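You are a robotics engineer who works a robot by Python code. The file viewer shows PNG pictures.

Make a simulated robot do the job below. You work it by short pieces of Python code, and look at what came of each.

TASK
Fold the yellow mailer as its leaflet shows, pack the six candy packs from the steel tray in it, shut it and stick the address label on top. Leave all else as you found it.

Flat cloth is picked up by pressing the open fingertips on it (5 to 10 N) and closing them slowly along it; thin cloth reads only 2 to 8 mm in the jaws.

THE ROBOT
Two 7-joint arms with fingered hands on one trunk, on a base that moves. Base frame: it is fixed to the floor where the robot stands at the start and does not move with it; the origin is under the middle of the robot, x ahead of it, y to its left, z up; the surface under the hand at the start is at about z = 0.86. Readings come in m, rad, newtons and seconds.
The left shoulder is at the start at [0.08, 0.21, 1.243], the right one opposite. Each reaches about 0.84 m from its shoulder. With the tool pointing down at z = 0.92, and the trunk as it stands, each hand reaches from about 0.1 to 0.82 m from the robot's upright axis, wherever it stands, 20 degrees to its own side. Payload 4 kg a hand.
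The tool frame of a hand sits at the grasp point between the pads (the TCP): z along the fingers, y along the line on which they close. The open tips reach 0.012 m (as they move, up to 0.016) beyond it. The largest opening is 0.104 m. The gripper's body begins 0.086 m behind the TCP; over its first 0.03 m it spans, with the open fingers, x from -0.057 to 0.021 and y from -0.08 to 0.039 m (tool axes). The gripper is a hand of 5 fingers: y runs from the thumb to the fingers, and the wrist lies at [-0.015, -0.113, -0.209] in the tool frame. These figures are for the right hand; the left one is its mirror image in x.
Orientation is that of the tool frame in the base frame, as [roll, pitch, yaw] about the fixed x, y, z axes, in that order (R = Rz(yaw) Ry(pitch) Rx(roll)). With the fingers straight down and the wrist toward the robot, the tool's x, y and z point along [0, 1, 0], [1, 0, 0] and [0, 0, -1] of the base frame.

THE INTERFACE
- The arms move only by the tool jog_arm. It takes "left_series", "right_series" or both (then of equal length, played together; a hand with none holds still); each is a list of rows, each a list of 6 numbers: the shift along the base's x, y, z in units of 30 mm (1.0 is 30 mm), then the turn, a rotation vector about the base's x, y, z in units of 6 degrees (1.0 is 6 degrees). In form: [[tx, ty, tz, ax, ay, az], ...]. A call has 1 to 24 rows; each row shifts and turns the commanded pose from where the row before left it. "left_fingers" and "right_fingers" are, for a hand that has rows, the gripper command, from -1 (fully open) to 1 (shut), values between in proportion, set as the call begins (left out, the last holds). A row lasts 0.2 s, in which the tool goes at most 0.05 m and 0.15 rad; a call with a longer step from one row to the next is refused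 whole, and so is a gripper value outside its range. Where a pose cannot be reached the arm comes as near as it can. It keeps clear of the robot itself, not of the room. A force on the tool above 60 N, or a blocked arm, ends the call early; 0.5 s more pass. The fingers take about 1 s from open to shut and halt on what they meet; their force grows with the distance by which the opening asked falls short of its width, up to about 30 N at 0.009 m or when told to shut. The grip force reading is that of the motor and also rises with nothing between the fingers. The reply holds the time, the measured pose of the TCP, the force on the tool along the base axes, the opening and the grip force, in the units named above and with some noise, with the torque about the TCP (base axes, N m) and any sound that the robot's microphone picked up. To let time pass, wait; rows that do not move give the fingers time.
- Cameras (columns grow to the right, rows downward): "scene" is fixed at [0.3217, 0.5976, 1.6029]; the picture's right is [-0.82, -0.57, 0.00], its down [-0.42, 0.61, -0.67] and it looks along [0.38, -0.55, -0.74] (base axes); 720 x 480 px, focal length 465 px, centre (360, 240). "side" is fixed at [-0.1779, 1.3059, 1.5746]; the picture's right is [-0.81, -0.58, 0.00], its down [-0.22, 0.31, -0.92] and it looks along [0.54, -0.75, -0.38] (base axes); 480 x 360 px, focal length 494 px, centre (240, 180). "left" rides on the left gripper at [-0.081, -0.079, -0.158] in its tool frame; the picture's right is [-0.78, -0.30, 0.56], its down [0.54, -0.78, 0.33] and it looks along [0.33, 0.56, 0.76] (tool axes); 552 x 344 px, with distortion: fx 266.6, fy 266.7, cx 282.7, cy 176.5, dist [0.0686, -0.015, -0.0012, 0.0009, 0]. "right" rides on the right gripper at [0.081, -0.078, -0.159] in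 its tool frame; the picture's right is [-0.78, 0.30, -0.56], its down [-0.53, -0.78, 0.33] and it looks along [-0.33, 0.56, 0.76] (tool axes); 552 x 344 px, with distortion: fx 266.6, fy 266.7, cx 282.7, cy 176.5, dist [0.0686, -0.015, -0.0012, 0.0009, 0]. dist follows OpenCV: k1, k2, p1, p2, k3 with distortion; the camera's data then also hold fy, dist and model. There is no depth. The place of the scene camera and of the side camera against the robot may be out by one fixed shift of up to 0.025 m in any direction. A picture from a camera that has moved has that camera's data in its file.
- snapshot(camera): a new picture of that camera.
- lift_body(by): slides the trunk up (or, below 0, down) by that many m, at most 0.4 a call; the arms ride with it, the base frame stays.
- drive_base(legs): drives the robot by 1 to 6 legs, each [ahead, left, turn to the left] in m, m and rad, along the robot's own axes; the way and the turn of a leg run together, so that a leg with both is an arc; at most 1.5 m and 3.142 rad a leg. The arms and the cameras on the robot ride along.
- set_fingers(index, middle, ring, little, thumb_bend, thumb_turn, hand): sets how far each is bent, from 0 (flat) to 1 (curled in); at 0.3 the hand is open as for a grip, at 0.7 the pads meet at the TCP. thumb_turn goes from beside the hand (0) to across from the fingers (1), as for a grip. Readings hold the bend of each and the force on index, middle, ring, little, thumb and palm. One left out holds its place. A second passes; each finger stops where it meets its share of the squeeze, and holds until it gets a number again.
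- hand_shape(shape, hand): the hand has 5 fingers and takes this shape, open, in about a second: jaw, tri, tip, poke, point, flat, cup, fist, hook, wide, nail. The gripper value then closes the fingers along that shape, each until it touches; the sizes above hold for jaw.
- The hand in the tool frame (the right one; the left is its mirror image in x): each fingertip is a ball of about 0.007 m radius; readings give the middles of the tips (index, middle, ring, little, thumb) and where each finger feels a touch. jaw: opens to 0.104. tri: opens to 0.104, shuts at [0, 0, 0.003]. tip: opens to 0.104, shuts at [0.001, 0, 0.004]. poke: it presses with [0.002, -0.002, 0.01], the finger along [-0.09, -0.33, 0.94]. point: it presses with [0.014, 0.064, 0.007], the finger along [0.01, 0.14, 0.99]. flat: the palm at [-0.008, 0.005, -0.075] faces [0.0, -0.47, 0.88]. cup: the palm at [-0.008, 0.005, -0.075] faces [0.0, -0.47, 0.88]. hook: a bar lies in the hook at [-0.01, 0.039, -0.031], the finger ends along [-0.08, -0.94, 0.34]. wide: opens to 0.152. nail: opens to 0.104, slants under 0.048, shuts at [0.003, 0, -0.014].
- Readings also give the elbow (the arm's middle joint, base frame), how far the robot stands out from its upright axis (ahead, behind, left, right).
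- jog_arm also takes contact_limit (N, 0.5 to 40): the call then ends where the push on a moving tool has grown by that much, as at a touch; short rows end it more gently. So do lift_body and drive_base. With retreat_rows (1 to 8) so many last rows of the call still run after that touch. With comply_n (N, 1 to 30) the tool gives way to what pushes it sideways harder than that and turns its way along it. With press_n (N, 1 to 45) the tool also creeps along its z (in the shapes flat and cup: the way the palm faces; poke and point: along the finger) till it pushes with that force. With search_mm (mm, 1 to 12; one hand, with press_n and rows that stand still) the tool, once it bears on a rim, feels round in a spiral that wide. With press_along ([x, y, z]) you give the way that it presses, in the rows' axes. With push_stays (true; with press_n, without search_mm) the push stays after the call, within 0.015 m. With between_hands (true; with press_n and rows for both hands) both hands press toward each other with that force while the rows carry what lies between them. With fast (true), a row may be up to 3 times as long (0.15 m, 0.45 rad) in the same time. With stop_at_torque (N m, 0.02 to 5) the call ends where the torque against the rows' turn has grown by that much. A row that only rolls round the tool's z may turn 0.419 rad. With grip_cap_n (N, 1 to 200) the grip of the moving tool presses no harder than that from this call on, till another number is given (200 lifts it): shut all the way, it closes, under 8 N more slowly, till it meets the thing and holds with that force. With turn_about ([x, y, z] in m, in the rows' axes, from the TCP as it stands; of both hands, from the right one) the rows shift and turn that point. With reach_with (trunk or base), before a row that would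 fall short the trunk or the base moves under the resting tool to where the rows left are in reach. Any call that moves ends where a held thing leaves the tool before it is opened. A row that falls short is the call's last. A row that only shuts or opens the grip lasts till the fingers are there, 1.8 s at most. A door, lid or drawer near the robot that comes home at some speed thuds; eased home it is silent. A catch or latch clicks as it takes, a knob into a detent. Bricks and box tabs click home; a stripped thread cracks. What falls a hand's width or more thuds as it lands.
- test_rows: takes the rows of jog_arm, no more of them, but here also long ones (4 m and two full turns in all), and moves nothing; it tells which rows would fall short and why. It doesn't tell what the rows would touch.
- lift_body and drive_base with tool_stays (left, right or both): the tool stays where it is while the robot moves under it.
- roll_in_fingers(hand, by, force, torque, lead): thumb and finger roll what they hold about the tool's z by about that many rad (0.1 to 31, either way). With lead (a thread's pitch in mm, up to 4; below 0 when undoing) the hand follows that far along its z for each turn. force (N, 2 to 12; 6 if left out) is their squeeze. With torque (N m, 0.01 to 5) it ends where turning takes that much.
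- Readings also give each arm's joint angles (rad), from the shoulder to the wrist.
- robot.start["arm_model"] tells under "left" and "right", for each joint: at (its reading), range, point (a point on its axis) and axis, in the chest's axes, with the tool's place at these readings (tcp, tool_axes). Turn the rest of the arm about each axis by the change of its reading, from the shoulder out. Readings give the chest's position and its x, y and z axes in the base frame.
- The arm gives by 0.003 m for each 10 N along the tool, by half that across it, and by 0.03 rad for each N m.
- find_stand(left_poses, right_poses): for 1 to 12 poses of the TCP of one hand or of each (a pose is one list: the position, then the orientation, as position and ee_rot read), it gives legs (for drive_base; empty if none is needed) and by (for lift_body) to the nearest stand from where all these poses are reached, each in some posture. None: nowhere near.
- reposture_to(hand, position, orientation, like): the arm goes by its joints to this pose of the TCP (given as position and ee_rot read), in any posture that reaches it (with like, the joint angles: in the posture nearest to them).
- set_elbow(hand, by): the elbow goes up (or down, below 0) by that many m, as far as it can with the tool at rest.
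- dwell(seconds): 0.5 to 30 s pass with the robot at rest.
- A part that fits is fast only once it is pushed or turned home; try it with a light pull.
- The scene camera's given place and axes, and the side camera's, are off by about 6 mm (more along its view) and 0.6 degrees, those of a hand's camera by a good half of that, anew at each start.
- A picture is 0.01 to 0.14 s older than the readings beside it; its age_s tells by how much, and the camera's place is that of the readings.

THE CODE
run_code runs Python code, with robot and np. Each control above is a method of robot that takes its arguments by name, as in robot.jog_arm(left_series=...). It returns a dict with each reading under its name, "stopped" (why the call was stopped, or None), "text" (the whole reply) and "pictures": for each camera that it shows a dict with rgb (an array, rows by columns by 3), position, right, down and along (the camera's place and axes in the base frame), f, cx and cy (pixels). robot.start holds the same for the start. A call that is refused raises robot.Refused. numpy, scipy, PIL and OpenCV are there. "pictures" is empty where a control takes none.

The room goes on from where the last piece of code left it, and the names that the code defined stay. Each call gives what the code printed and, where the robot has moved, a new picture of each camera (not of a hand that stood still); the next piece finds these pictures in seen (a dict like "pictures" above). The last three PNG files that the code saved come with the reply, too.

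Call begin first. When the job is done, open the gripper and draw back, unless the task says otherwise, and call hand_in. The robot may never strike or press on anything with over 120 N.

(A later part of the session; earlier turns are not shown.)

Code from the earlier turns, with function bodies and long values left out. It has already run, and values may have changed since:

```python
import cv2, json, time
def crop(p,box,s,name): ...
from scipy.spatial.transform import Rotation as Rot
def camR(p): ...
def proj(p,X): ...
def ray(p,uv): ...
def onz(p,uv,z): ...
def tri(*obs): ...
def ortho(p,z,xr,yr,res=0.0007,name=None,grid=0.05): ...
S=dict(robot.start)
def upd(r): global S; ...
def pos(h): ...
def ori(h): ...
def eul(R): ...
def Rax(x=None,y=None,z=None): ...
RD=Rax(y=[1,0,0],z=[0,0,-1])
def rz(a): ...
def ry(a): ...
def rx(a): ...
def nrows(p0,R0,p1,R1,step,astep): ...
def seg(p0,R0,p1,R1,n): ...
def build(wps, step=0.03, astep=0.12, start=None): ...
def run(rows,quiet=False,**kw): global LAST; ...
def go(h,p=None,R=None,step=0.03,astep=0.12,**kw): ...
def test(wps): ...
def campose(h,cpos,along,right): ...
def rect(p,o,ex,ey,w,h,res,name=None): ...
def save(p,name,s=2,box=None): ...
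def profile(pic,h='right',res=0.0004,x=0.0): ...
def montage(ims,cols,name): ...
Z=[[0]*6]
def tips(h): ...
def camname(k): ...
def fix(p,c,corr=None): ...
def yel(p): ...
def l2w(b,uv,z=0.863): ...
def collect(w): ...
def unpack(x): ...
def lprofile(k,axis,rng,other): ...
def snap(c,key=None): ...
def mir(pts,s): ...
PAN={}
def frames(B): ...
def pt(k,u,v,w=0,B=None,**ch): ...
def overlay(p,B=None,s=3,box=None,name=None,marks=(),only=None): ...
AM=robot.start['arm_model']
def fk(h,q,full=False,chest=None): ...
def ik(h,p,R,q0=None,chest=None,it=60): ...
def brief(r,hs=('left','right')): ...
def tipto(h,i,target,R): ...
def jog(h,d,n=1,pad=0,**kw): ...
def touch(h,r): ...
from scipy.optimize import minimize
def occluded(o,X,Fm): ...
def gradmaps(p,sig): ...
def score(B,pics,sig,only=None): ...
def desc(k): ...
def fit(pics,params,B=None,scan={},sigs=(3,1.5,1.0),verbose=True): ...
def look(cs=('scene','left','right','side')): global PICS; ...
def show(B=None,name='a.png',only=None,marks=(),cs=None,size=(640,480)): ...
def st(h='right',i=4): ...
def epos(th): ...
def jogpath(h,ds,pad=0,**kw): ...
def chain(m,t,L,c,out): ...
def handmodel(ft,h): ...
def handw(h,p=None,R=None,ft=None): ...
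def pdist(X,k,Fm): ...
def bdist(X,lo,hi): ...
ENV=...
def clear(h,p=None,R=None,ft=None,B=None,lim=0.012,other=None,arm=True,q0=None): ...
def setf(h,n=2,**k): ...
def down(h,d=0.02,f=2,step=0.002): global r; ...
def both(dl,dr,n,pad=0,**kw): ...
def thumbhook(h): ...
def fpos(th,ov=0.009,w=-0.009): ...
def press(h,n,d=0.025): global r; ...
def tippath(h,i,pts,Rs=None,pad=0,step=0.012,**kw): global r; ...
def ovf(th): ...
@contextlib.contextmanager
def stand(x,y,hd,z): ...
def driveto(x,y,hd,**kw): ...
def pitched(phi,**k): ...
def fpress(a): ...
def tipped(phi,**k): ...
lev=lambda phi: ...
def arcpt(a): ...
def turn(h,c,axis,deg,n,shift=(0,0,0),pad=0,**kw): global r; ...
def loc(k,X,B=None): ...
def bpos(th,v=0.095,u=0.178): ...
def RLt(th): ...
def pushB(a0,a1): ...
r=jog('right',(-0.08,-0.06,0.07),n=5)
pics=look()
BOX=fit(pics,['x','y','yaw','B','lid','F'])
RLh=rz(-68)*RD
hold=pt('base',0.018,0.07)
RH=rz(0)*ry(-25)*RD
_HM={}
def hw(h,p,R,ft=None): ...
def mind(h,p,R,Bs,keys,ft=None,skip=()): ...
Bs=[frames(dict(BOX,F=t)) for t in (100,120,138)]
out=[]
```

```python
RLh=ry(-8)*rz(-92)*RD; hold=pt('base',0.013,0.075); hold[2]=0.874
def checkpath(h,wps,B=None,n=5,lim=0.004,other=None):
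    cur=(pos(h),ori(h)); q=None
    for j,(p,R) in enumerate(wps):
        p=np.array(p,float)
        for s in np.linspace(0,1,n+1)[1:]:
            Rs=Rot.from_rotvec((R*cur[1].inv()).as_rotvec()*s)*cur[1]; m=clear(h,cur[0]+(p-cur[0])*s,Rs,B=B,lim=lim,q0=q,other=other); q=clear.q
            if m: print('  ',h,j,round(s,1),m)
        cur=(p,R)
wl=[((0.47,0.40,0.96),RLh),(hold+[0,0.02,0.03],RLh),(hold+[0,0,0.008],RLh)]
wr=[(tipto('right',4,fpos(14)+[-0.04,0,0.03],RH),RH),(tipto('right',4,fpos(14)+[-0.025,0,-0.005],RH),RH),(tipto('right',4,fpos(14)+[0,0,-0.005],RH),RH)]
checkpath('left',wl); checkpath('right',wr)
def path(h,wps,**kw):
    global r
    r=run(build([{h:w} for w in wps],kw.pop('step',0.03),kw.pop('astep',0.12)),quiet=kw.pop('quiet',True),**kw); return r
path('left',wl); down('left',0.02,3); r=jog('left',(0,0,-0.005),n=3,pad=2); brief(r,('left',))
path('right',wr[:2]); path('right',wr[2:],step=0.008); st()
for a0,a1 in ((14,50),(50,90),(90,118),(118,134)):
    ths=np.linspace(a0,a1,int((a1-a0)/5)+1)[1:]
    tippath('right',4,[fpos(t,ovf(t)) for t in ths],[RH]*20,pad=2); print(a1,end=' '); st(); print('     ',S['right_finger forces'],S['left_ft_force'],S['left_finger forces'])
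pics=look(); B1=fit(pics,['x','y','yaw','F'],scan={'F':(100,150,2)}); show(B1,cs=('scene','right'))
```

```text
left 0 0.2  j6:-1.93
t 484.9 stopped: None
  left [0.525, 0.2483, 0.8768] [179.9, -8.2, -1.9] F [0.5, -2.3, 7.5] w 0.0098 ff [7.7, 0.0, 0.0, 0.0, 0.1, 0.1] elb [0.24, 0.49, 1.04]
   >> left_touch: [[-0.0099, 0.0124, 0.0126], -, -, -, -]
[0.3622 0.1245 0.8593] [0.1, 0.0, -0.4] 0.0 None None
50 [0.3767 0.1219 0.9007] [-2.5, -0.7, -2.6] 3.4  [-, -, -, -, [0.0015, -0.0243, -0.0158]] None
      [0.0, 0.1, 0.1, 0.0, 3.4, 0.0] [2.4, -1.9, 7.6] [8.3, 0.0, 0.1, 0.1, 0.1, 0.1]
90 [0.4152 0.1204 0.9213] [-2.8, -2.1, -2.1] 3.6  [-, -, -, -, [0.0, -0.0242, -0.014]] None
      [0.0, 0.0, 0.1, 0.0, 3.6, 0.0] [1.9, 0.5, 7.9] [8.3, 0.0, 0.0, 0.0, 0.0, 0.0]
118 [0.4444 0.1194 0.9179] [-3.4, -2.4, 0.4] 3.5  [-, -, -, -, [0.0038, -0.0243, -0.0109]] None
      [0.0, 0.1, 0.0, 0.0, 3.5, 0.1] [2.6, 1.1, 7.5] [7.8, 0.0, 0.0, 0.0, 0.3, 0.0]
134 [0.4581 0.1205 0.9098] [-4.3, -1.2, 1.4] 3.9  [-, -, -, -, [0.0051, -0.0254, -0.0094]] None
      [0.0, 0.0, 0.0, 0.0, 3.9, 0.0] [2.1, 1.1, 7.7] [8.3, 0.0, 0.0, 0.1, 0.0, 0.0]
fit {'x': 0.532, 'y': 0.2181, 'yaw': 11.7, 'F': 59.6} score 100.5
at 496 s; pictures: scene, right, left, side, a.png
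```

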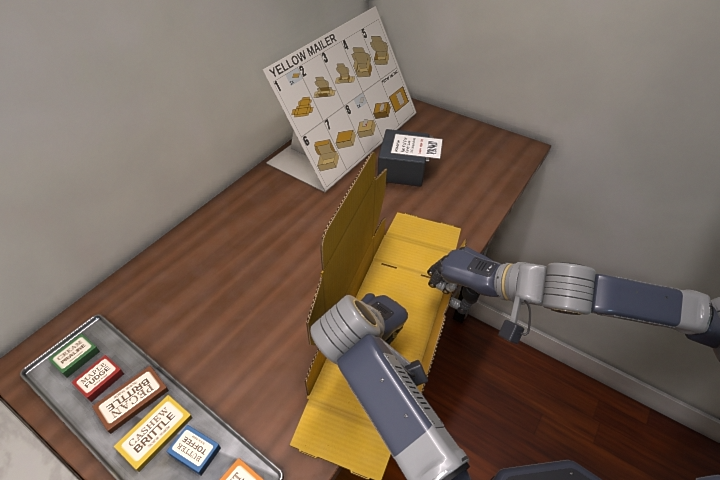

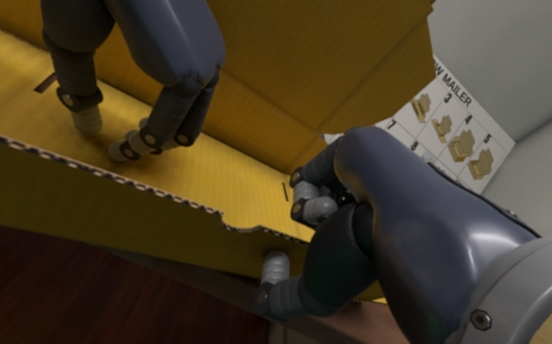

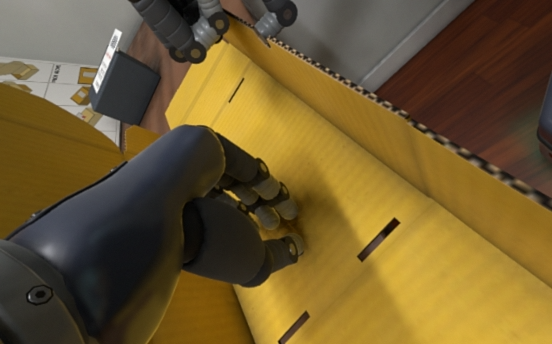

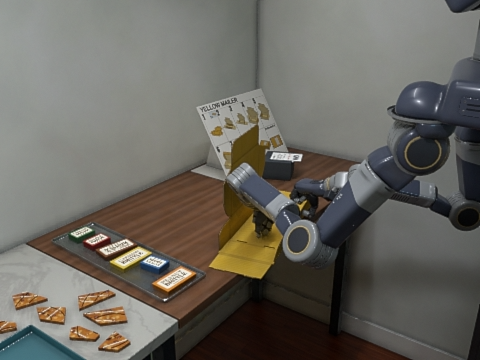

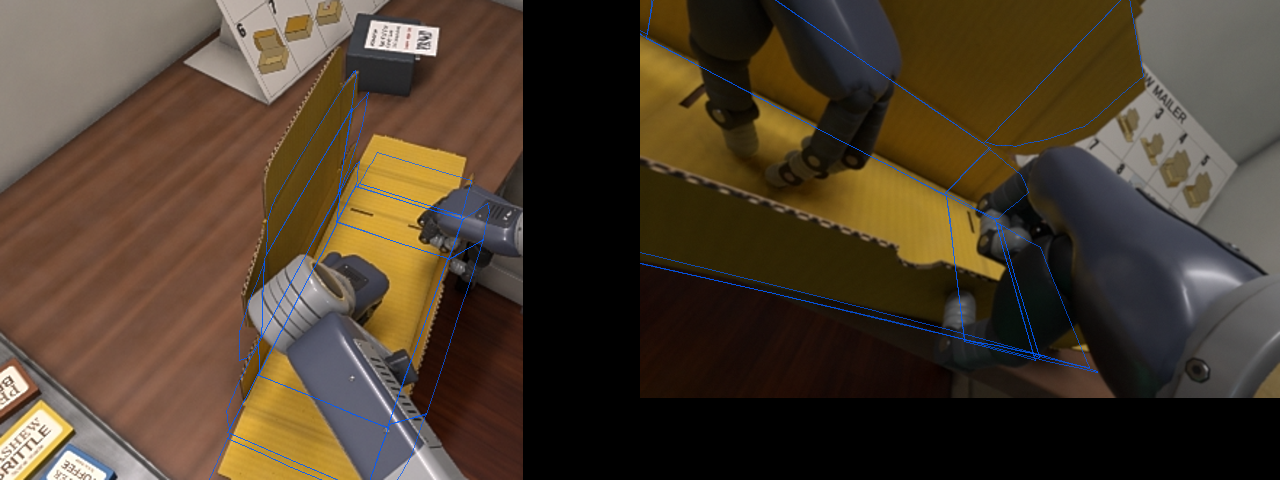

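```python
def gfit(pics,B,xr,yr,ar,params,only=None,top=4,sig=4.0,scan={}):
    c=[]
    for a in np.arange(*ar):
        for x in np.arange(*xr):
            for y in np.arange(*yr):
                Bc=dict(B,x=x,y=y,yaw=a); c.append((score(Bc,pics[:1]+pics[3:],sig,only),x,y,a))
    c.sort(reverse=True); best=None
    for s,x,y,a in c[:top]:
        Bc=fit(pics,['x','y','yaw'],B=dict(B,x=x,y=y,yaw=a),sigs=(4,2),verbose=False); sc=score(Bc,pics,1.5)
        if best is None or sc>best[0]: best=(sc,Bc)
    return fit(pics,params,B=best[1],scan=scan)
t0=time.time()
B1=gfit(pics,dict(BOX,F=90),(0.51,0.56,0.008),(0.16,0.23,0.008),(10,30,3),['x','y','yaw','F','B'],scan={'F':(70,130,2)}); print(time.time()-t0); show(B1,cs=('scene','right'))
```

```text
fit {'x': 0.545, 'y': 0.1832, 'yaw': 13.9, 'F': 77.0, 'B': 89.0} score 269.5
24.687304973602295
at 496 s; pictures: a.png
```

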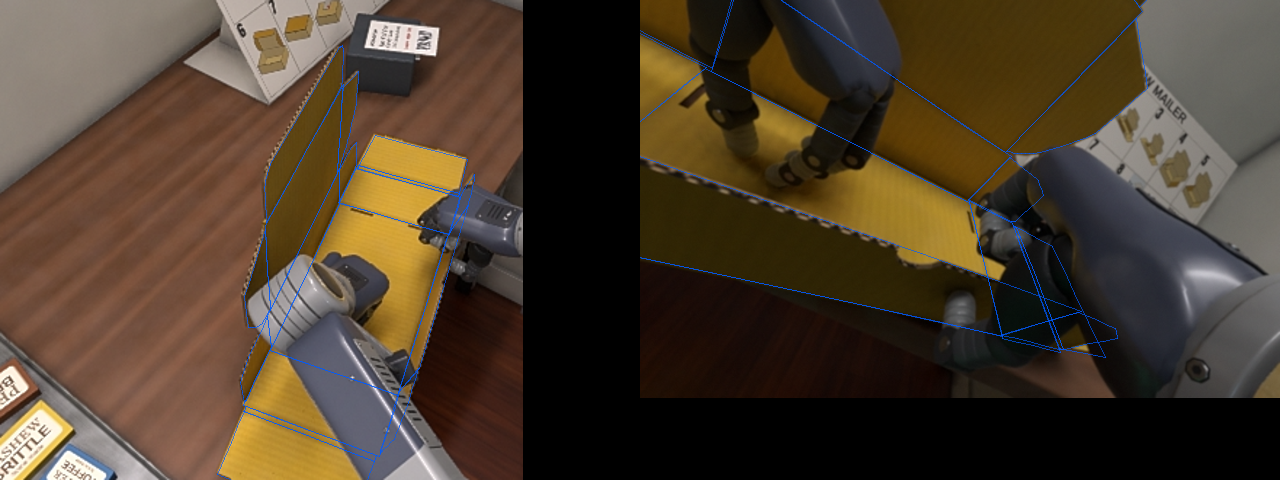

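```python
BOX=dict(B1)
l=loc('F',tips('right')[4]); print(l)
tippath('right',4,[pt('F',u,l[1],-0.009,F=t) for u,t in ((l[0],65),(l[0]-0.008,50),(-0.145,38),(-0.17,38))],[RH]*4); st()
r=jog('right',(-0.02,0,0.03),n=3); r=jog('right',(-0.07,-0.02,0.0),n=3)
r=jog('left',(0.0,0,0.02),n=3)
upd(robot.hand_shape(shape='flat',hand='right')); upd(robot.dwell(seconds=2)); print(S['right_fingertips'])
pics=look(); BOX=fit(pics,['x','y','yaw','F','B','lid'],scan={'F':(20,70,2)})
def Rb(): return rz(BOX['yaw'])
RLh=Rb()*ry(-7)*rz(-90)*RD; hold=pt('base',0.012,0.03); hold[2]=0.874
RRp=Rb()*ry(-18)*RD; VF=0.032
for th in (BOX['F'],60,90,120,138):
    oth=(tipto('right',1,fpos(th,0.014),RRp),RRp)
    print(th,clear('right',*oth,B=dict(BOX,F=th),other=(hold,RLh),lim=0.015),'| L',clear('left',hold,RLh,B=dict(BOX,F=th,B=93),other=oth,lim=0.02))
```

```text
[-0.1303 -0.0401 -0.0095]
[0.4048 0.1085 0.912 ] [0.0, 0.3, -0.3] 0.0 None None
[[0.0127, 0.0962, -0.0242], [-0.0109, 0.106, -0.0187], [-0.0333, 0.0978, -0.0245], [-0.055, 0.0757, -0.035], [0.0407, 0.0556, -0.0463]]
fit {'x': 0.5459, 'y': 0.1818, 'yaw': 14.1, 'F': 50.5, 'B': 90.9, 'lid': -0.7} score 327.0
50.49725904419968 F/mD:0 | L base/iD:-1 table/iD:2 WL/fore:9 lid/palm:13 B/lP:14 T/fore:20
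60 F/mD:1 | L base/iD:-1 table/iD:2 WL/fore:9 lid/palm:13 B/lP:14 T/fore:20
90 F/mD:1 | L base/iD:-1 table/iD:2 WL/fore:9 lid/palm:13 B/lP:14 T/fore:20
120 F/mD:1 | L base/iD:-1 table/iD:2 WL/fore:9 lid/palm:13 B/lP:14 T/fore:20
138 F/mD:0 other-20:tP/mD:9 | L base/iD:-1 table/iD:2 other-20:mD/tP:9 WL/fore:9 F/tP:10 lid/palm:13 B/lP:14 T/fore:20
at 504 s; pictures: scene, right, left, side
```

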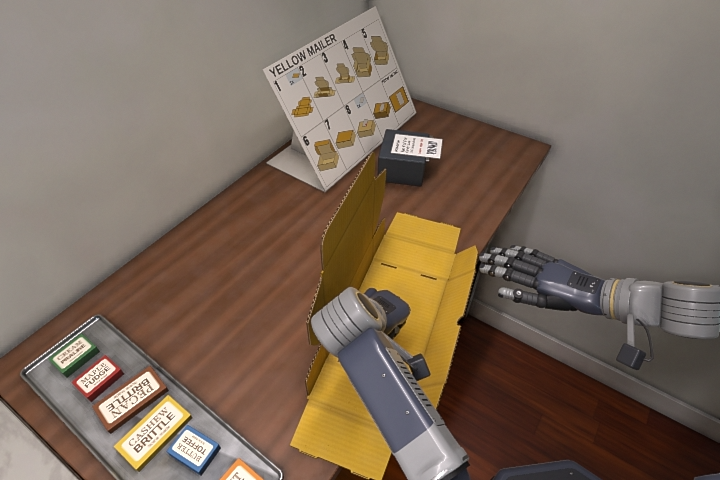

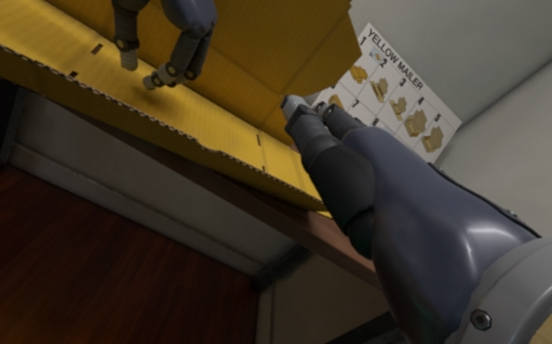

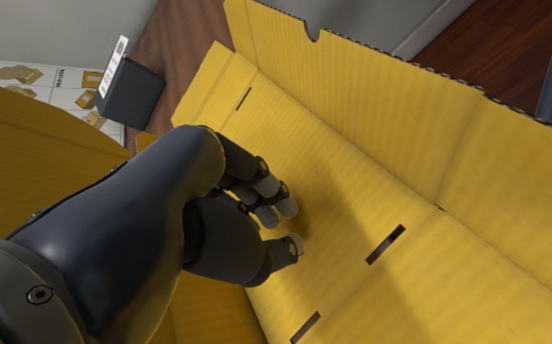

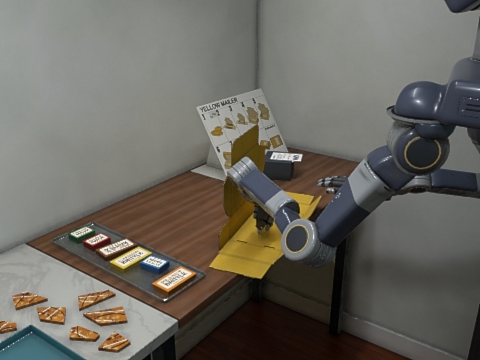

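```python
path('left',[(hold+[0,0,0.012],RLh)],step=0.01)
def hold_down(h,n):
    global r
    down(h,0.025,3)
    for i in range(8):
        f=S[h+'_ft_force'][2]
        if f>n-2: break
        r=jog(h,(0,0,-min(0.005,(n-f)*0.0004+0.0005)),n=2,pad=2)
    brief(r,(h,))
hold_down('left',22)
path('right',[(tipto('right',1,fpos(48,0.014)+Rb().apply([-0.04,0,-0.005]),RRp),RRp),(tipto('right',1,fpos(48,0.014)+Rb().apply([-0.01,0,-0.002]),RRp),RRp)])
def pushF(a0,a1):
    ths=np.linspace(a0,a1,int(abs(a1-a0)/5)+2)[1:]
    tippath('right',1,[fpos(t,0.014) for t in ths],[RRp]*30,pad=2,step=0.008); print(a1,tips('right')[1].round(4),S['right_ft_force'],S['right_finger forces'],'| L',S['left_ft_force'],r['stopped'])
pushF(45,90); pushF(90,115)
pics=look(); BOX=fit(pics,['x','y','yaw','F'],scan={'F':(80,150,2)})
pushF(115,136)
pics=look(); B1=fit(pics,['x','y','yaw','F'],scan={'F':(100,150,2)}); show(B1,cs=('scene','left'))
```

```text
t 510.6 stopped: None
  left [0.5513, 0.2121, 0.8748] [179.4, -6.9, 13.9] F [-4.8, 3.4, 22.8] w 0.011 ff [11.9, 0.1, 0.1, 0.0, 10.2, 0.0] elb [0.25, 0.47, 1.04]
   >> left_touch: [[-0.0094, 0.0112, 0.0113], -, -, -, [-0.0028, -0.0169, 0.0118]]
t 514.2 stopped: stopped in row 3 (left hand): the held thing left the tool; the commanded pose is now the measured one
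  right [0.3222, 0.1702, 0.847] [162.0, 0.0, 104.0] F [0.2, -0.2, 0.6] w 0.096 ff [0.0, 0.0, 0.0, 0.1, 0.0, 0.0] elb [-0.04, -0.12, 1.0]
   >> left_touch: [[-0.0103, 0.0113, 0.0123], -, -, -, [-0.0034, -0.017, 0.0119]]
90 [0.4171 0.1827 0.8975] [0.2, -0.2, 0.6] [0.0, 0.0, 0.0, 0.1, 0.0, 0.0] | L [-1.1, 1.9, 5.9] stopped in row 3 (left hand): the held thing left the tool; the commanded pose is now the measured one
115 [0.477  0.1957 0.9217] [-3.3, -0.1, 0.2] [0.0, 4.7, 0.1, 0.1, 0.1, 0.1] | L [0.9, 0.2, 6.0] None
fit {'x': 0.5592, 'y': 0.1863, 'yaw': 11.9, 'F': 98.5} score 285.5
136 [0.5113 0.2082 0.9136] [-3.8, -2.6, 2.0] [0.1, 4.1, 0.1, 0.1, 0.1, 0.0] | L [1.0, 0.1, 5.5] None
fit {'x': 0.5705, 'y': 0.1911, 'yaw': 9.9, 'F': 164.6} score 259.3
at 520 s; pictures: scene, right, left, side, a.png
```

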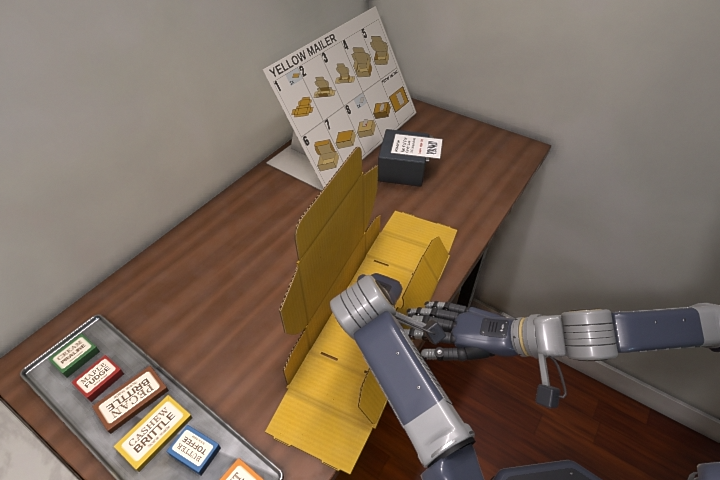

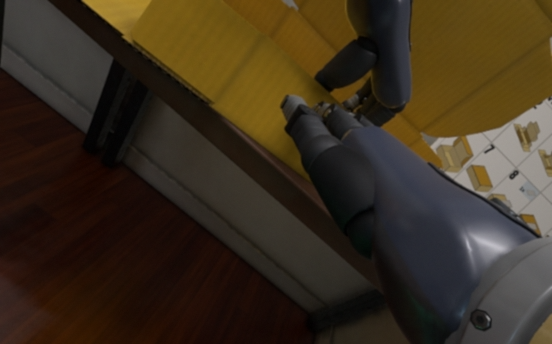

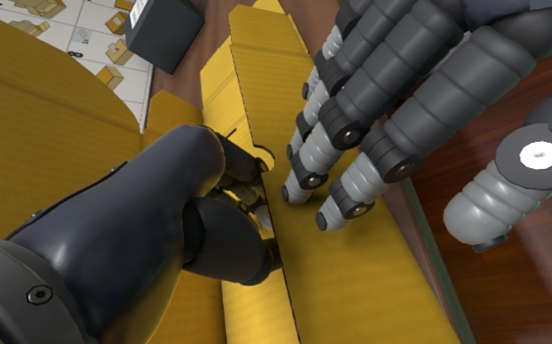

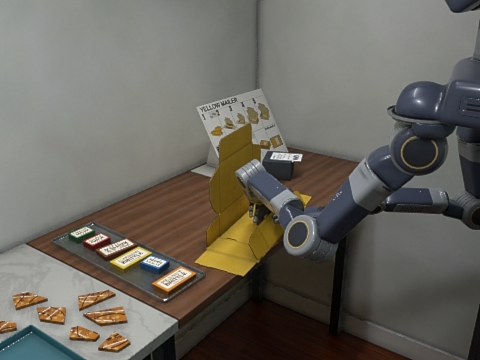

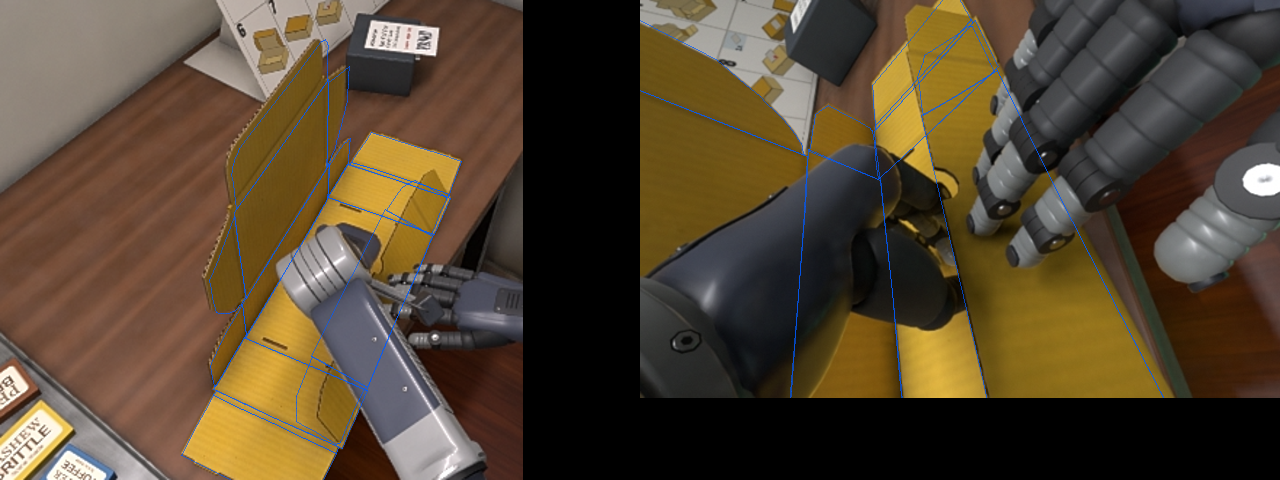

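```python
B1=fit(pics,['x','y','yaw','F','B'],B=dict(B1,F=118),sigs=(2,1.5,1)); BOX=dict(B1)
pushF(B1['F'],62)
r=jog('left',(0.0,0,0.02),n=3)
upd(robot.jog_arm(left_series=Z*7,left_fingers=-1))
pics=look(); BOX=fit(pics,['x','y','yaw','F','B','lid'],scan={'F':(60,100,2)})
RLh=Rb()*ry(-4)*rz(-88)*RD; hold=pt('base',0.010,0.035); hold[2]=0.874
RRp=Rb()*ry(-18)*RD; VF=0.032
for th in (90,120,140):
    oth=(tipto('right',1,fpos(th,0.014),RRp),RRp)
    print(th,clear('right',*oth,B=dict(BOX,F=th),other=(hold,RLh),lim=0.015),'| L',clear('left',hold,RLh,B=dict(BOX,F=th,B=93),other=oth,lim=0.02))
```

```text
fit {'x': 0.5698, 'y': 0.1897, 'yaw': 9.8, 'F': 120.0, 'B': 89.1} score 315.2
62 [0.4497 0.2033 0.9026] [0.6, 0.8, -0.2] [0.0, 0.0, 0.0, 0.1, 0.1, 0.0] | L [-1.2, -0.1, 6.6] None
fit {'x': 0.5687, 'y': 0.1904, 'yaw': 9.7, 'F': 82.7, 'B': 88.7, 'lid': -0.3} score 347.0
90 F/mD:0 | L base/tD:0 table/tD:3 WL/fore:4 lid/palm:9 B/lP:13 T/fore:17
120 F/mD:1 | L base/tD:0 table/tD:3 WL/fore:4 lid/palm:9 B/lP:13 T/fore:17
140 F/mD:0 | L base/tD:0 table/tD:3 WL/fore:4 lid/palm:9 B/lP:13 F/tM:13 other-20:iD/tP:16 T/fore:17
at 528 s; pictures: scene, right, left, side
```

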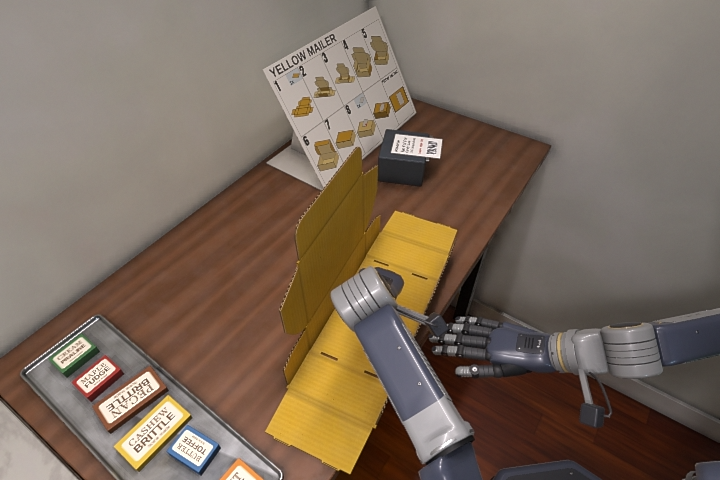

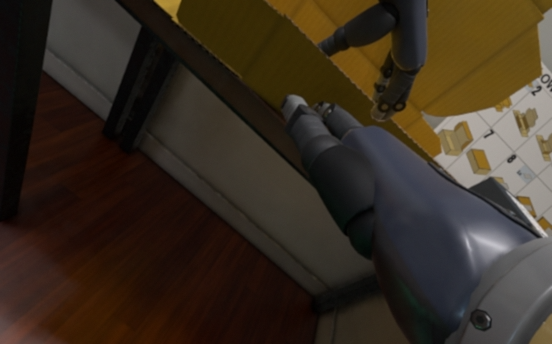

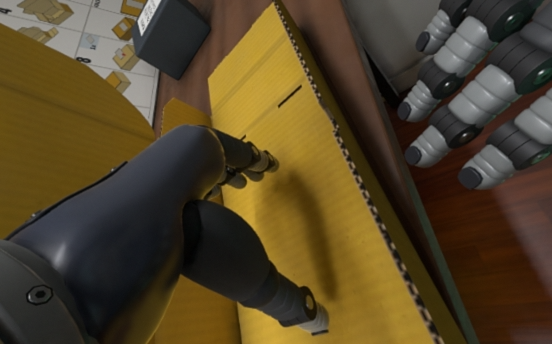

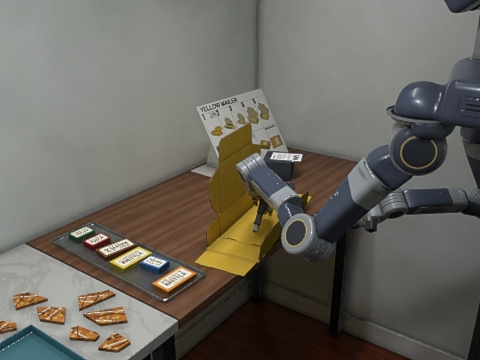

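```python
RLh=Rb()*ry(-5)*rz(-83)*RD; hold=pt('base',0.009,0.035); hold[2]=0.874
print(clear('left',hold,RLh,B=dict(BOX,F=135,B=90),lim=0.02))
path('left',[(hold+[0,0,0.012],RLh)],step=0.01); hold_down('left',22)
pushF(62,110); pushF(110,134)
pics=look(); B1=fit(pics,['x','y','yaw','F'],B=dict(BOX,F=132),sigs=(2,1.5,1))
pushF(134,70)
pics=look(); BOX=fit(pics,['x','y','yaw','F','B','lid'],B=dict(B1,F=90))
```

```text
base/tD:-0 table/tD:3 F/tP:10 B/lD:14 lid/palm:15
t 534.4 stopped: None
  left [0.5728, 0.2257, 0.8724] [178.2, -5.4, 17.1] F [-2.8, 2.4, 22.7] w 0.0934 ff [0.0, 12.2, 0.0, 0.0, 10.2, 0.0] elb [0.26, 0.46, 1.05]
   >> left_touch: [-, [0.0071, 0.0619, 0.0111], -, -, [-0.0032, -0.0673, 0.0071]]
110 [0.4967 0.2072 0.9201] [-2.8, 0.4, -0.8] [0.0, 3.2, 0.0, 0.0, 0.0, 0.0] | L [-2.6, 3.4, 20.4] None
134 [0.5201 0.2151 0.9211] [-3.2, -1.2, 0.4] [0.1, 3.3, 0.0, 0.0, 0.0, 0.0] | L [-2.9, 2.2, 20.8] None
fit {'x': 0.5691, 'y': 0.19, 'yaw': 9.7, 'F': 125.7} score 312.7
70 [0.4579 0.204  0.8978] [0.5, 0.3, 0.9] [0.1, 0.0, 0.0, 0.1, 0.0, 0.0] | L [-3.3, 2.8, 20.8] None
fit {'x': 0.5675, 'y': 0.1905, 'yaw': 9.7, 'F': 99.4, 'B': 88.7, 'lid': -0.7} score 311.2
at 548 s; pictures: scene, right, left, side
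```

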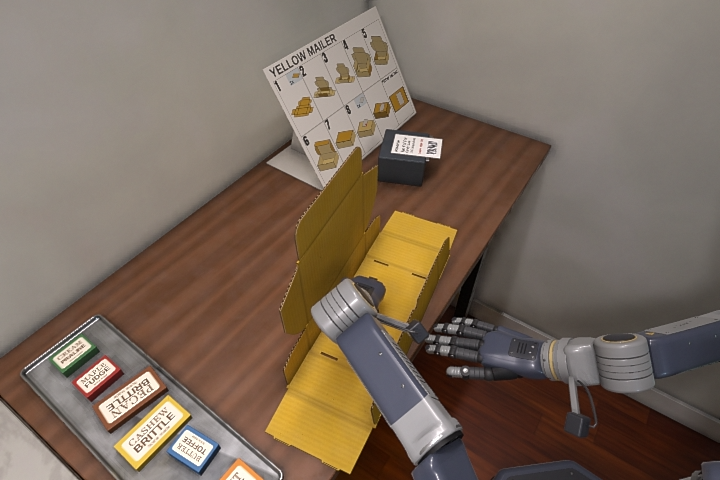

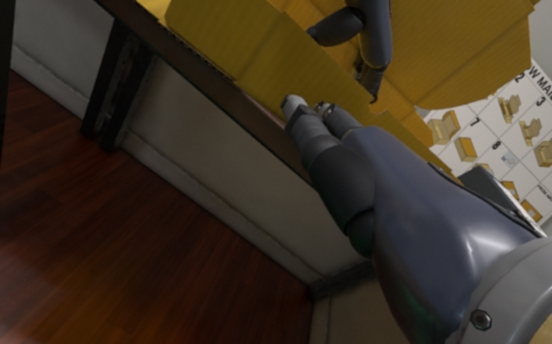

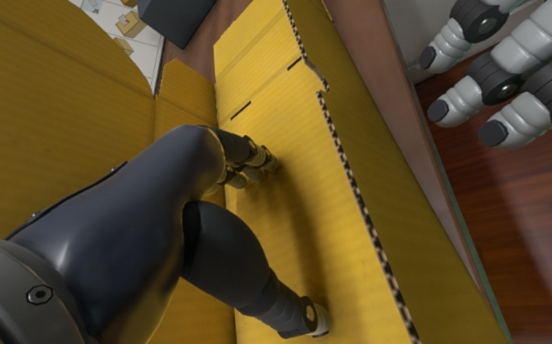

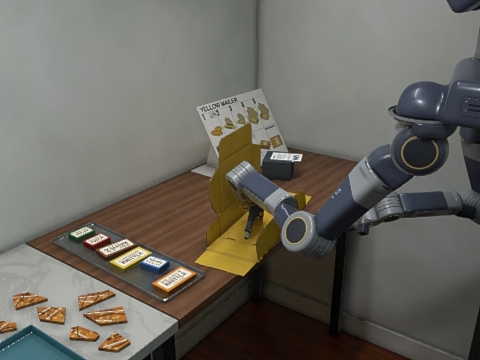

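```python
print([(f,round(score(dict(BOX,F=f),pics,1.0,desc('F')),1)) for f in range(82,106,2)])
show(size=(800,560),cs=('scene','left','right','side'),only=('F','eFL','eFR','base'))
```

```text
[(82, np.float64(64.0)), (84, np.float64(85.5)), (86, np.float64(75.0)), (88, np.float64(72.9)), (90, np.float64(70.3)), (92, np.float64(67.7)), (94, np.float64(68.4)), (96, np.float64(71.7)), (98, np.float64(72.6)), (100, np.float64(87.9)), (102, np.float64(80.4)), (104, np.float64(79.3))]
at 548 s; pictures: a.png
```

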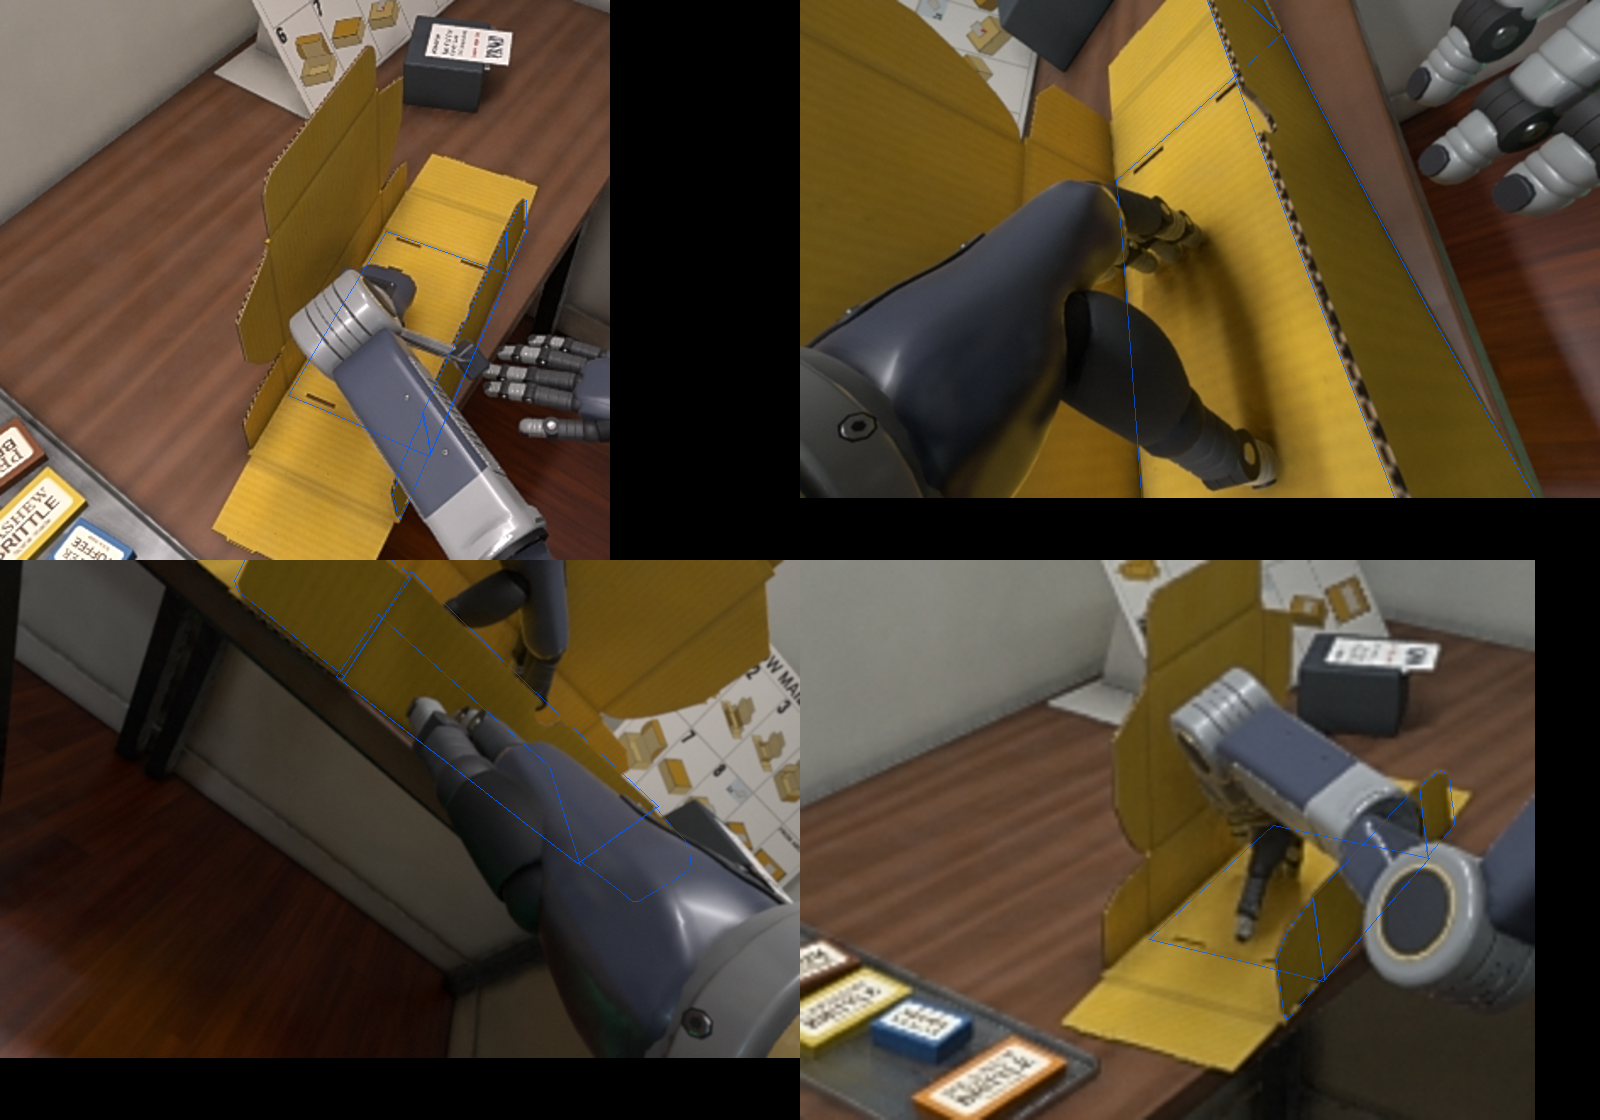

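```python
BOX.update(F=97,x=0.5685)
PK=list(PAN); PV=np.array([[PAN[k][3][min(i,len(PAN[k][3])-1)] for i in range(8)] for k in PK]); PE=np.roll(PV,-1,1)-PV; PEE=np.maximum((PE*PE).sum(2),1e-12)
PSG=np.sign((PV[...,0]*np.roll(PV,-1,1)[...,1]-PV[...,1]*np.roll(PV,-1,1)[...,0]).sum(1))
def fpack(B):
    Fm=frames(B); return np.array([Fm[k][0] for k in PK]),np.array([Fm[k][1] for k in PK])
def alld(X,fp):
    l=np.einsum('knj,kji->kni',X[None]-fp[1][:,None],fp[0]); dx=l[:,:,None,0]-PV[:,None,:,0]; dy=l[:,:,None,1]-PV[:,None,:,1]
    ex=PE[:,None,:,0]; ey=PE[:,None,:,1]
    ins=((ex*dy-ey*dx)*PSG[:,None,None]>=-1e-12).all(2); s=np.clip((dx*ex+dy*ey)/PEE[:,None],0,1)
    d2=((dx-s*ex)**2+(dy-s*ey)**2).min(2); d2[ins]=0
    return np.sqrt(d2+l[...,2]**2)-0.0015
ELO=np.array([v[0] for v in ENV.values()]); EHI=np.array([v[1] for v in ENV.values()])
def envd(X):
    d=np.maximum(ELO[:,None]-X[None],X[None]-EHI[:,None]); return np.linalg.norm(np.maximum(d,0),axis=2)+np.minimum(d.max(2),0)
def Rytr(a,h=None): return rz(a[0])*rx(a[2])*ry(-a[1])*RD
def shoulder(h): return np.array(S['chest position'])+np.array(S['chest axes']).T@np.array(AM[h]['point'][1])
def plan(h,i,pts,Bs,contact,inits,K=2,ft=None,other=None,skip=None,cap=0.014,nev=250,wreg=1.0):
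    ft=np.array(S[h+'_fingertips'] if ft is None else ft); A,nm=handmodel(ft,h); nm=np.array(nm)
    keep=np.r_[np.arange(0,len(A),2),[len(A)-1]]; A=A[keep]; nm=nm[keep]; loc_=A[:,:3]-ft[i]; rad=A[:,3]
    near=np.linalg.norm(loc_,axis=1); allow=np.zeros((len(PK),len(A)))
    for k in contact: allow[PK.index(k)]=np.clip(cap-0.25*(near-0.008),0,cap+0.002)
    o='left' if h=='right' else 'right'; Y,r2,_=handw(o) if other is None else handw(o,*other); Y=Y[::2]; r2=r2[::2]
    fps=[fpack(B) for B in Bs]; ss=np.linspace(0,K-1,len(pts)); sh=shoulder(h); wl=np.array([-0.015*(1 if h=='right' else -1),-0.113,-0.209])-ft[i]
    def Rs(x):
        x=x.reshape(K,3); return [Rytr([np.interp(s,np.arange(K),x[:,j]) for j in range(3)]) for s in ss]
    def cost(x,x0):
        c=0
        for p,fp,R in zip(pts,fps,Rs(x)):
            M=R.as_matrix(); X=p+loc_@M.T
            d=[(alld(X,fp)-rad+allow).min(1),(envd(X)-rad).min(1)+np.r_[0,[-0.012]*(len(ENV)-1)],[(np.linalg.norm(X[:,None]-Y[None],axis=2)-rad[:,None]-r2).min()-0.012]]
            c+=(np.maximum(0,cap-np.concatenate(d))**2).sum()*1e6
            D=np.linalg.norm(p+M@wl-sh); c+=(max(0,D-0.565)**2+max(0,0.3-D)**2)*1e5
        xx=x.reshape(K,3); return c/len(pts)+wreg*(((x-x0)/25)**2).sum()/K+((np.diff(xx,axis=0)/40)**2).sum()
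    best=None
    for x0 in inits:
        x0=np.array(x0,float); x0=np.tile(x0,K) if x0.size==3 else x0.ravel()
        s=minimize(cost,x0,args=(x0,),method='Nelder-Mead',options=dict(initial_simplex=np.r_[[x0],x0+np.eye(3*K)*14],maxfev=nev,xatol=0.5,fatol=0.05))
        print('  init',x0.round().tolist(),'->',s.x.round().tolist(),round(s.fun,1))
        if best is None or s.fun<best.fun: best=s
    plan.x=best.x; return Rs(best.x)
def Rinterp(x,s):
    x=np.array(x,float).reshape(-1,3); K=len(x); return Rytr([np.interp(s*(K-1),np.arange(K),x[:,j]) for j in range(3)])
def report(h,i,pts,Bs,Rs,lim=0.008,other=None):
    q=None
    for p,B,R in zip(pts,Bs,Rs):
        print('   ',np.round(p,3),clear(h,tipto(h,i,p,R),R,B=B,lim=lim,q0=q,other=other)); q=clear.q
r=jog('right',(-0.04,-0.06,0.02),n=4)
upd(robot.hand_shape(shape='point',hand='right')); upd(robot.dwell(seconds=2)); print(S['right_fingertips'])
def earB(k,a):
    w=k[1]; B=dict(BOX,**{k:a})
    if a>10: B[w]=min(B[w],90+1.2/np.sin(np.radians(min(a,90))))
    return B
def earpt(k,a,rad=0.052,hgt=0.026):
    return pt(k,(0.0785+hgt)*(1 if k[1]=='B' else -1),(0.1198+rad)*(1 if k[2]=='L' else -1),-0.009,B=earB(k,a))
AS=[-12,15,45,75,105,138]
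t0=time.time(); XP={}
for k,inits in (('eFR',[[40,0,0,80,0,0]]),('eBR',[[30,-20,25,60,0,0],[100,0,0,90,0,0]])):
    pts=[earpt(k,a) for a in AS]; Bs=[earB(k,max(a,0)) for a in AS]
    Rs=plan('right',0,pts,Bs,[k],inits); XP[k]=plan.x; report('right',0,pts,Bs,Rs)
print(time.time()-t0)
```

```text
[[0.0139, 0.0629, -0.0002], [-0.0092, -0.0072, -0.0575], [-0.0248, -0.0099, -0.0628], [-0.0372, -0.0099, -0.0672], [0.0179, 0.0304, -0.0264]]
  init [40.0, 0.0, 0.0, 80.0, 0.0, 0.0] -> [63.0, 5.0, -3.0, 95.0, 11.0, -7.0] 1.9
    [0.504 0.008 0.89 ]  IK!0.153 j1:-1.77
    [0.527 0.009 0.887] eFR/iD:0 IK!0.215 j1:-1.77
    [0.549 0.022 0.887] eFR/iD:0 IK!0.278 j1:-1.77
    [0.563 0.046 0.886] eFR/iD:1 IK!0.333 j1:-1.77
    [0.563 0.073 0.886] eFR/iD:0 IK!0.374 j1:-1.77
    [0.547 0.098 0.887] eFR/iD:1 IK!0.397 j1:-1.77
  init [30.0, -20.0, 25.0, 60.0, 0.0, 0.0] -> [20.0, -4.0, 25.0, 53.0, 4.0, 18.0] 19.6
  init [100.0, 0.0, 0.0, 90.0, 0.0, 0.0] -> [23.0, -3.0, 21.0, 66.0, 13.0, 5.0] 25.8
    [0.694 0.041 0.887] eBR/tD:1
    [0.671 0.033 0.888] eBR/iD:1
    [0.644 0.038 0.888] eBR/iD:0
    [0.623 0.056 0.889] eBR/iD:1
    [0.614 0.082 0.889] eBR/iD:1
    [0.62  0.111 0.888] eBR/iD:1
5.040520906448364
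at 555 s; pictures: scene, right, side
```

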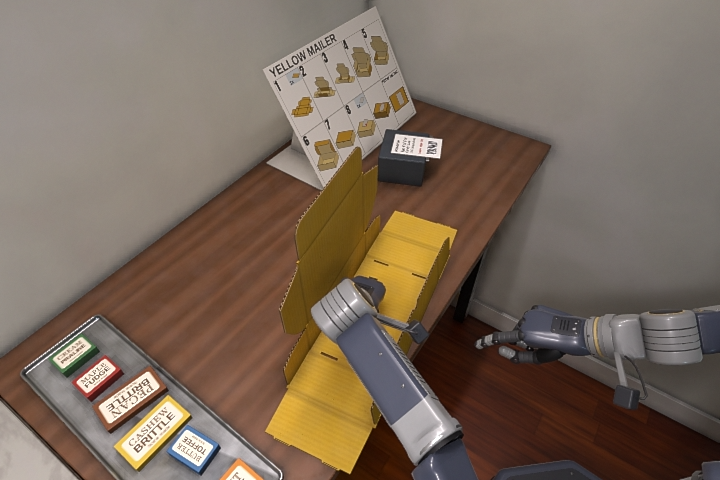

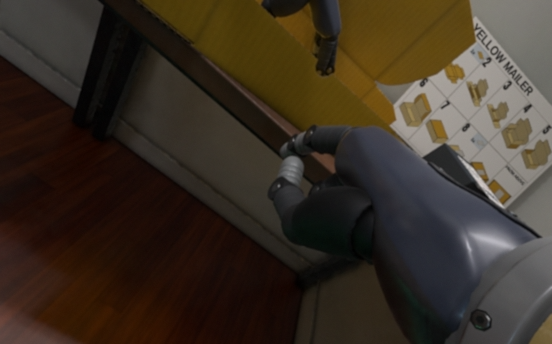

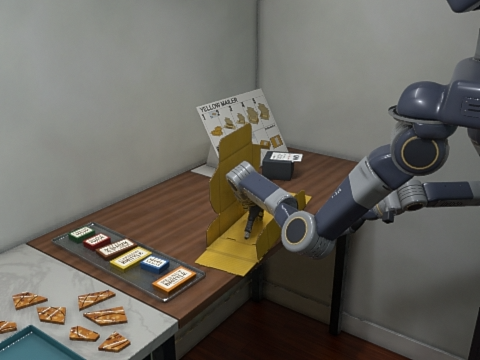

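```python
QN={'left':[0.1,0.75,-0.1,1.4,0.4,-1.6,-0.5],'right':[0.1,0.75,-0.1,1.4,0.4,-1.6,-0.5]}
_ik=ik
def ik(h,p,R,q0=None,chest=None,it=40):
    best=_ik(h,p,R,q0,chest,it)
    if best[1]>0.002:
        for q in (QN[h],AM[h]['at'],[0.3,0.3,-0.5,1.8,0.2,-0.8,0]):
            c=_ik(h,p,R,q,chest,it)
            if c[1]<best[1]-1e-3: best=c
            if best[1]<0.002: break
    return best
print(S['right_joint angles'],S['left_joint angles'])
def earway(k,a0,a1,d=8):
    As=np.linspace(a0,a1,int(abs(a1-a0)/d)+2); return [earpt(k,a) for a in As],[Rinterp(XP[k],np.clip((a+12)/150,0,1)) for a in As]
def tw(h,i,pts,Rs): return [(tipto(h,i,p,R),R) for p,R in zip(pts,Rs)]
def testw(h,wps):
    rows=build([{h:w} for w in wps],10,3)[h]; print(robot.test_rows(**{h+'_series':rows[:24]})['text'].split('\n')[0])
pts,Rs=earway('eFR',-12,138,15)
pre=[(tipto('right',0,pts[0]+[-0.05,-0.01,0.01],Rs[0]),Rs[0])]
checkpath('right',pre+tw('right',0,pts[:1],Rs[:1])); testw('right',pre+tw('right',0,pts,Rs))
```

```text
[-0.689, -0.403, -0.187, 2.014, -0.742, -0.888, 0.862] [0.405, 0.768, -0.887, 1.075, 1.061, -1.134, -1.004]
   right 0 0.8  j1:-1.76
every row is in reach
at 557 s; pictures: scene, side
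```

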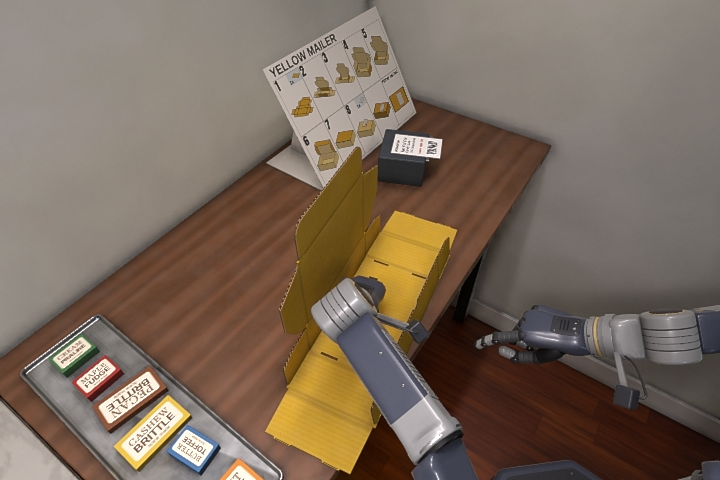

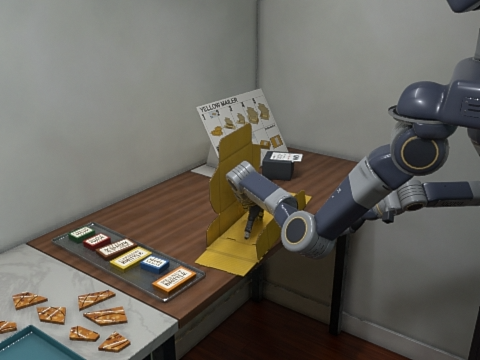

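```python
path('right',pre+tw('right',0,pts[:1],Rs[:1])); brief(r,('right',))
def pushear(h,k,a0,a1):
    pts,Rs=earway(k,a0,a1); tippath(h,0,pts[1:],Rs[1:],pad=2,step=0.008); o='left' if h=='right' else 'right'
    print(k,a1,tips(h)[0].round(4),(tips(h)[0]-pts[-1]).round(4),S[h+'_finger forces'],'| hold',S[o+'_ft_force'],r['stopped'])
pushear('right','eFR',-12,25); pushear('right','eFR',25,60)
pics=look(); B1=fit(pics,['x','y','yaw','F','eFR'],B=dict(BOX,F=93,eFR=55),scan={'eFR':(20,80,2)},sigs=(2,1.5,1)); show(B1,cs=('scene','right'))
```

```text
t 563.3 stopped: None
  right [0.488, -0.0569, 0.886] [175.3, 3.0, 153.5] F [0.7, 0.5, -0.7] w 0.096 ff [0.0, 0.1, 0.1, 0.1, 0.0, 0.0] elb [0.18, -0.05, 0.99]
   >> left_touch: [-, [0.0062, 0.062, 0.0123], -, -, [-0.0044, -0.067, 0.0075]]
eFR 25 [0.5315 0.0101 0.8854] [-0.0034 -0.0014 -0.0014] [6.5, 0.1, 0.1, 0.0, 0.0, 0.0] | hold [1.2, 2.8, 20.5] None
eFR 60 [0.5561 0.0336 0.8882] [-0.0016  0.0008  0.0017] [12.9, 0.0, 0.0, 0.0, 0.0, 0.0] | hold [4.2, 5.4, 21.8] None
fit {'x': 0.5851, 'y': 0.1944, 'yaw': 17.3, 'F': 83.6, 'eFR': 31.3} score 267.7
at 570 s; pictures: scene, right, left, side, a.png
```

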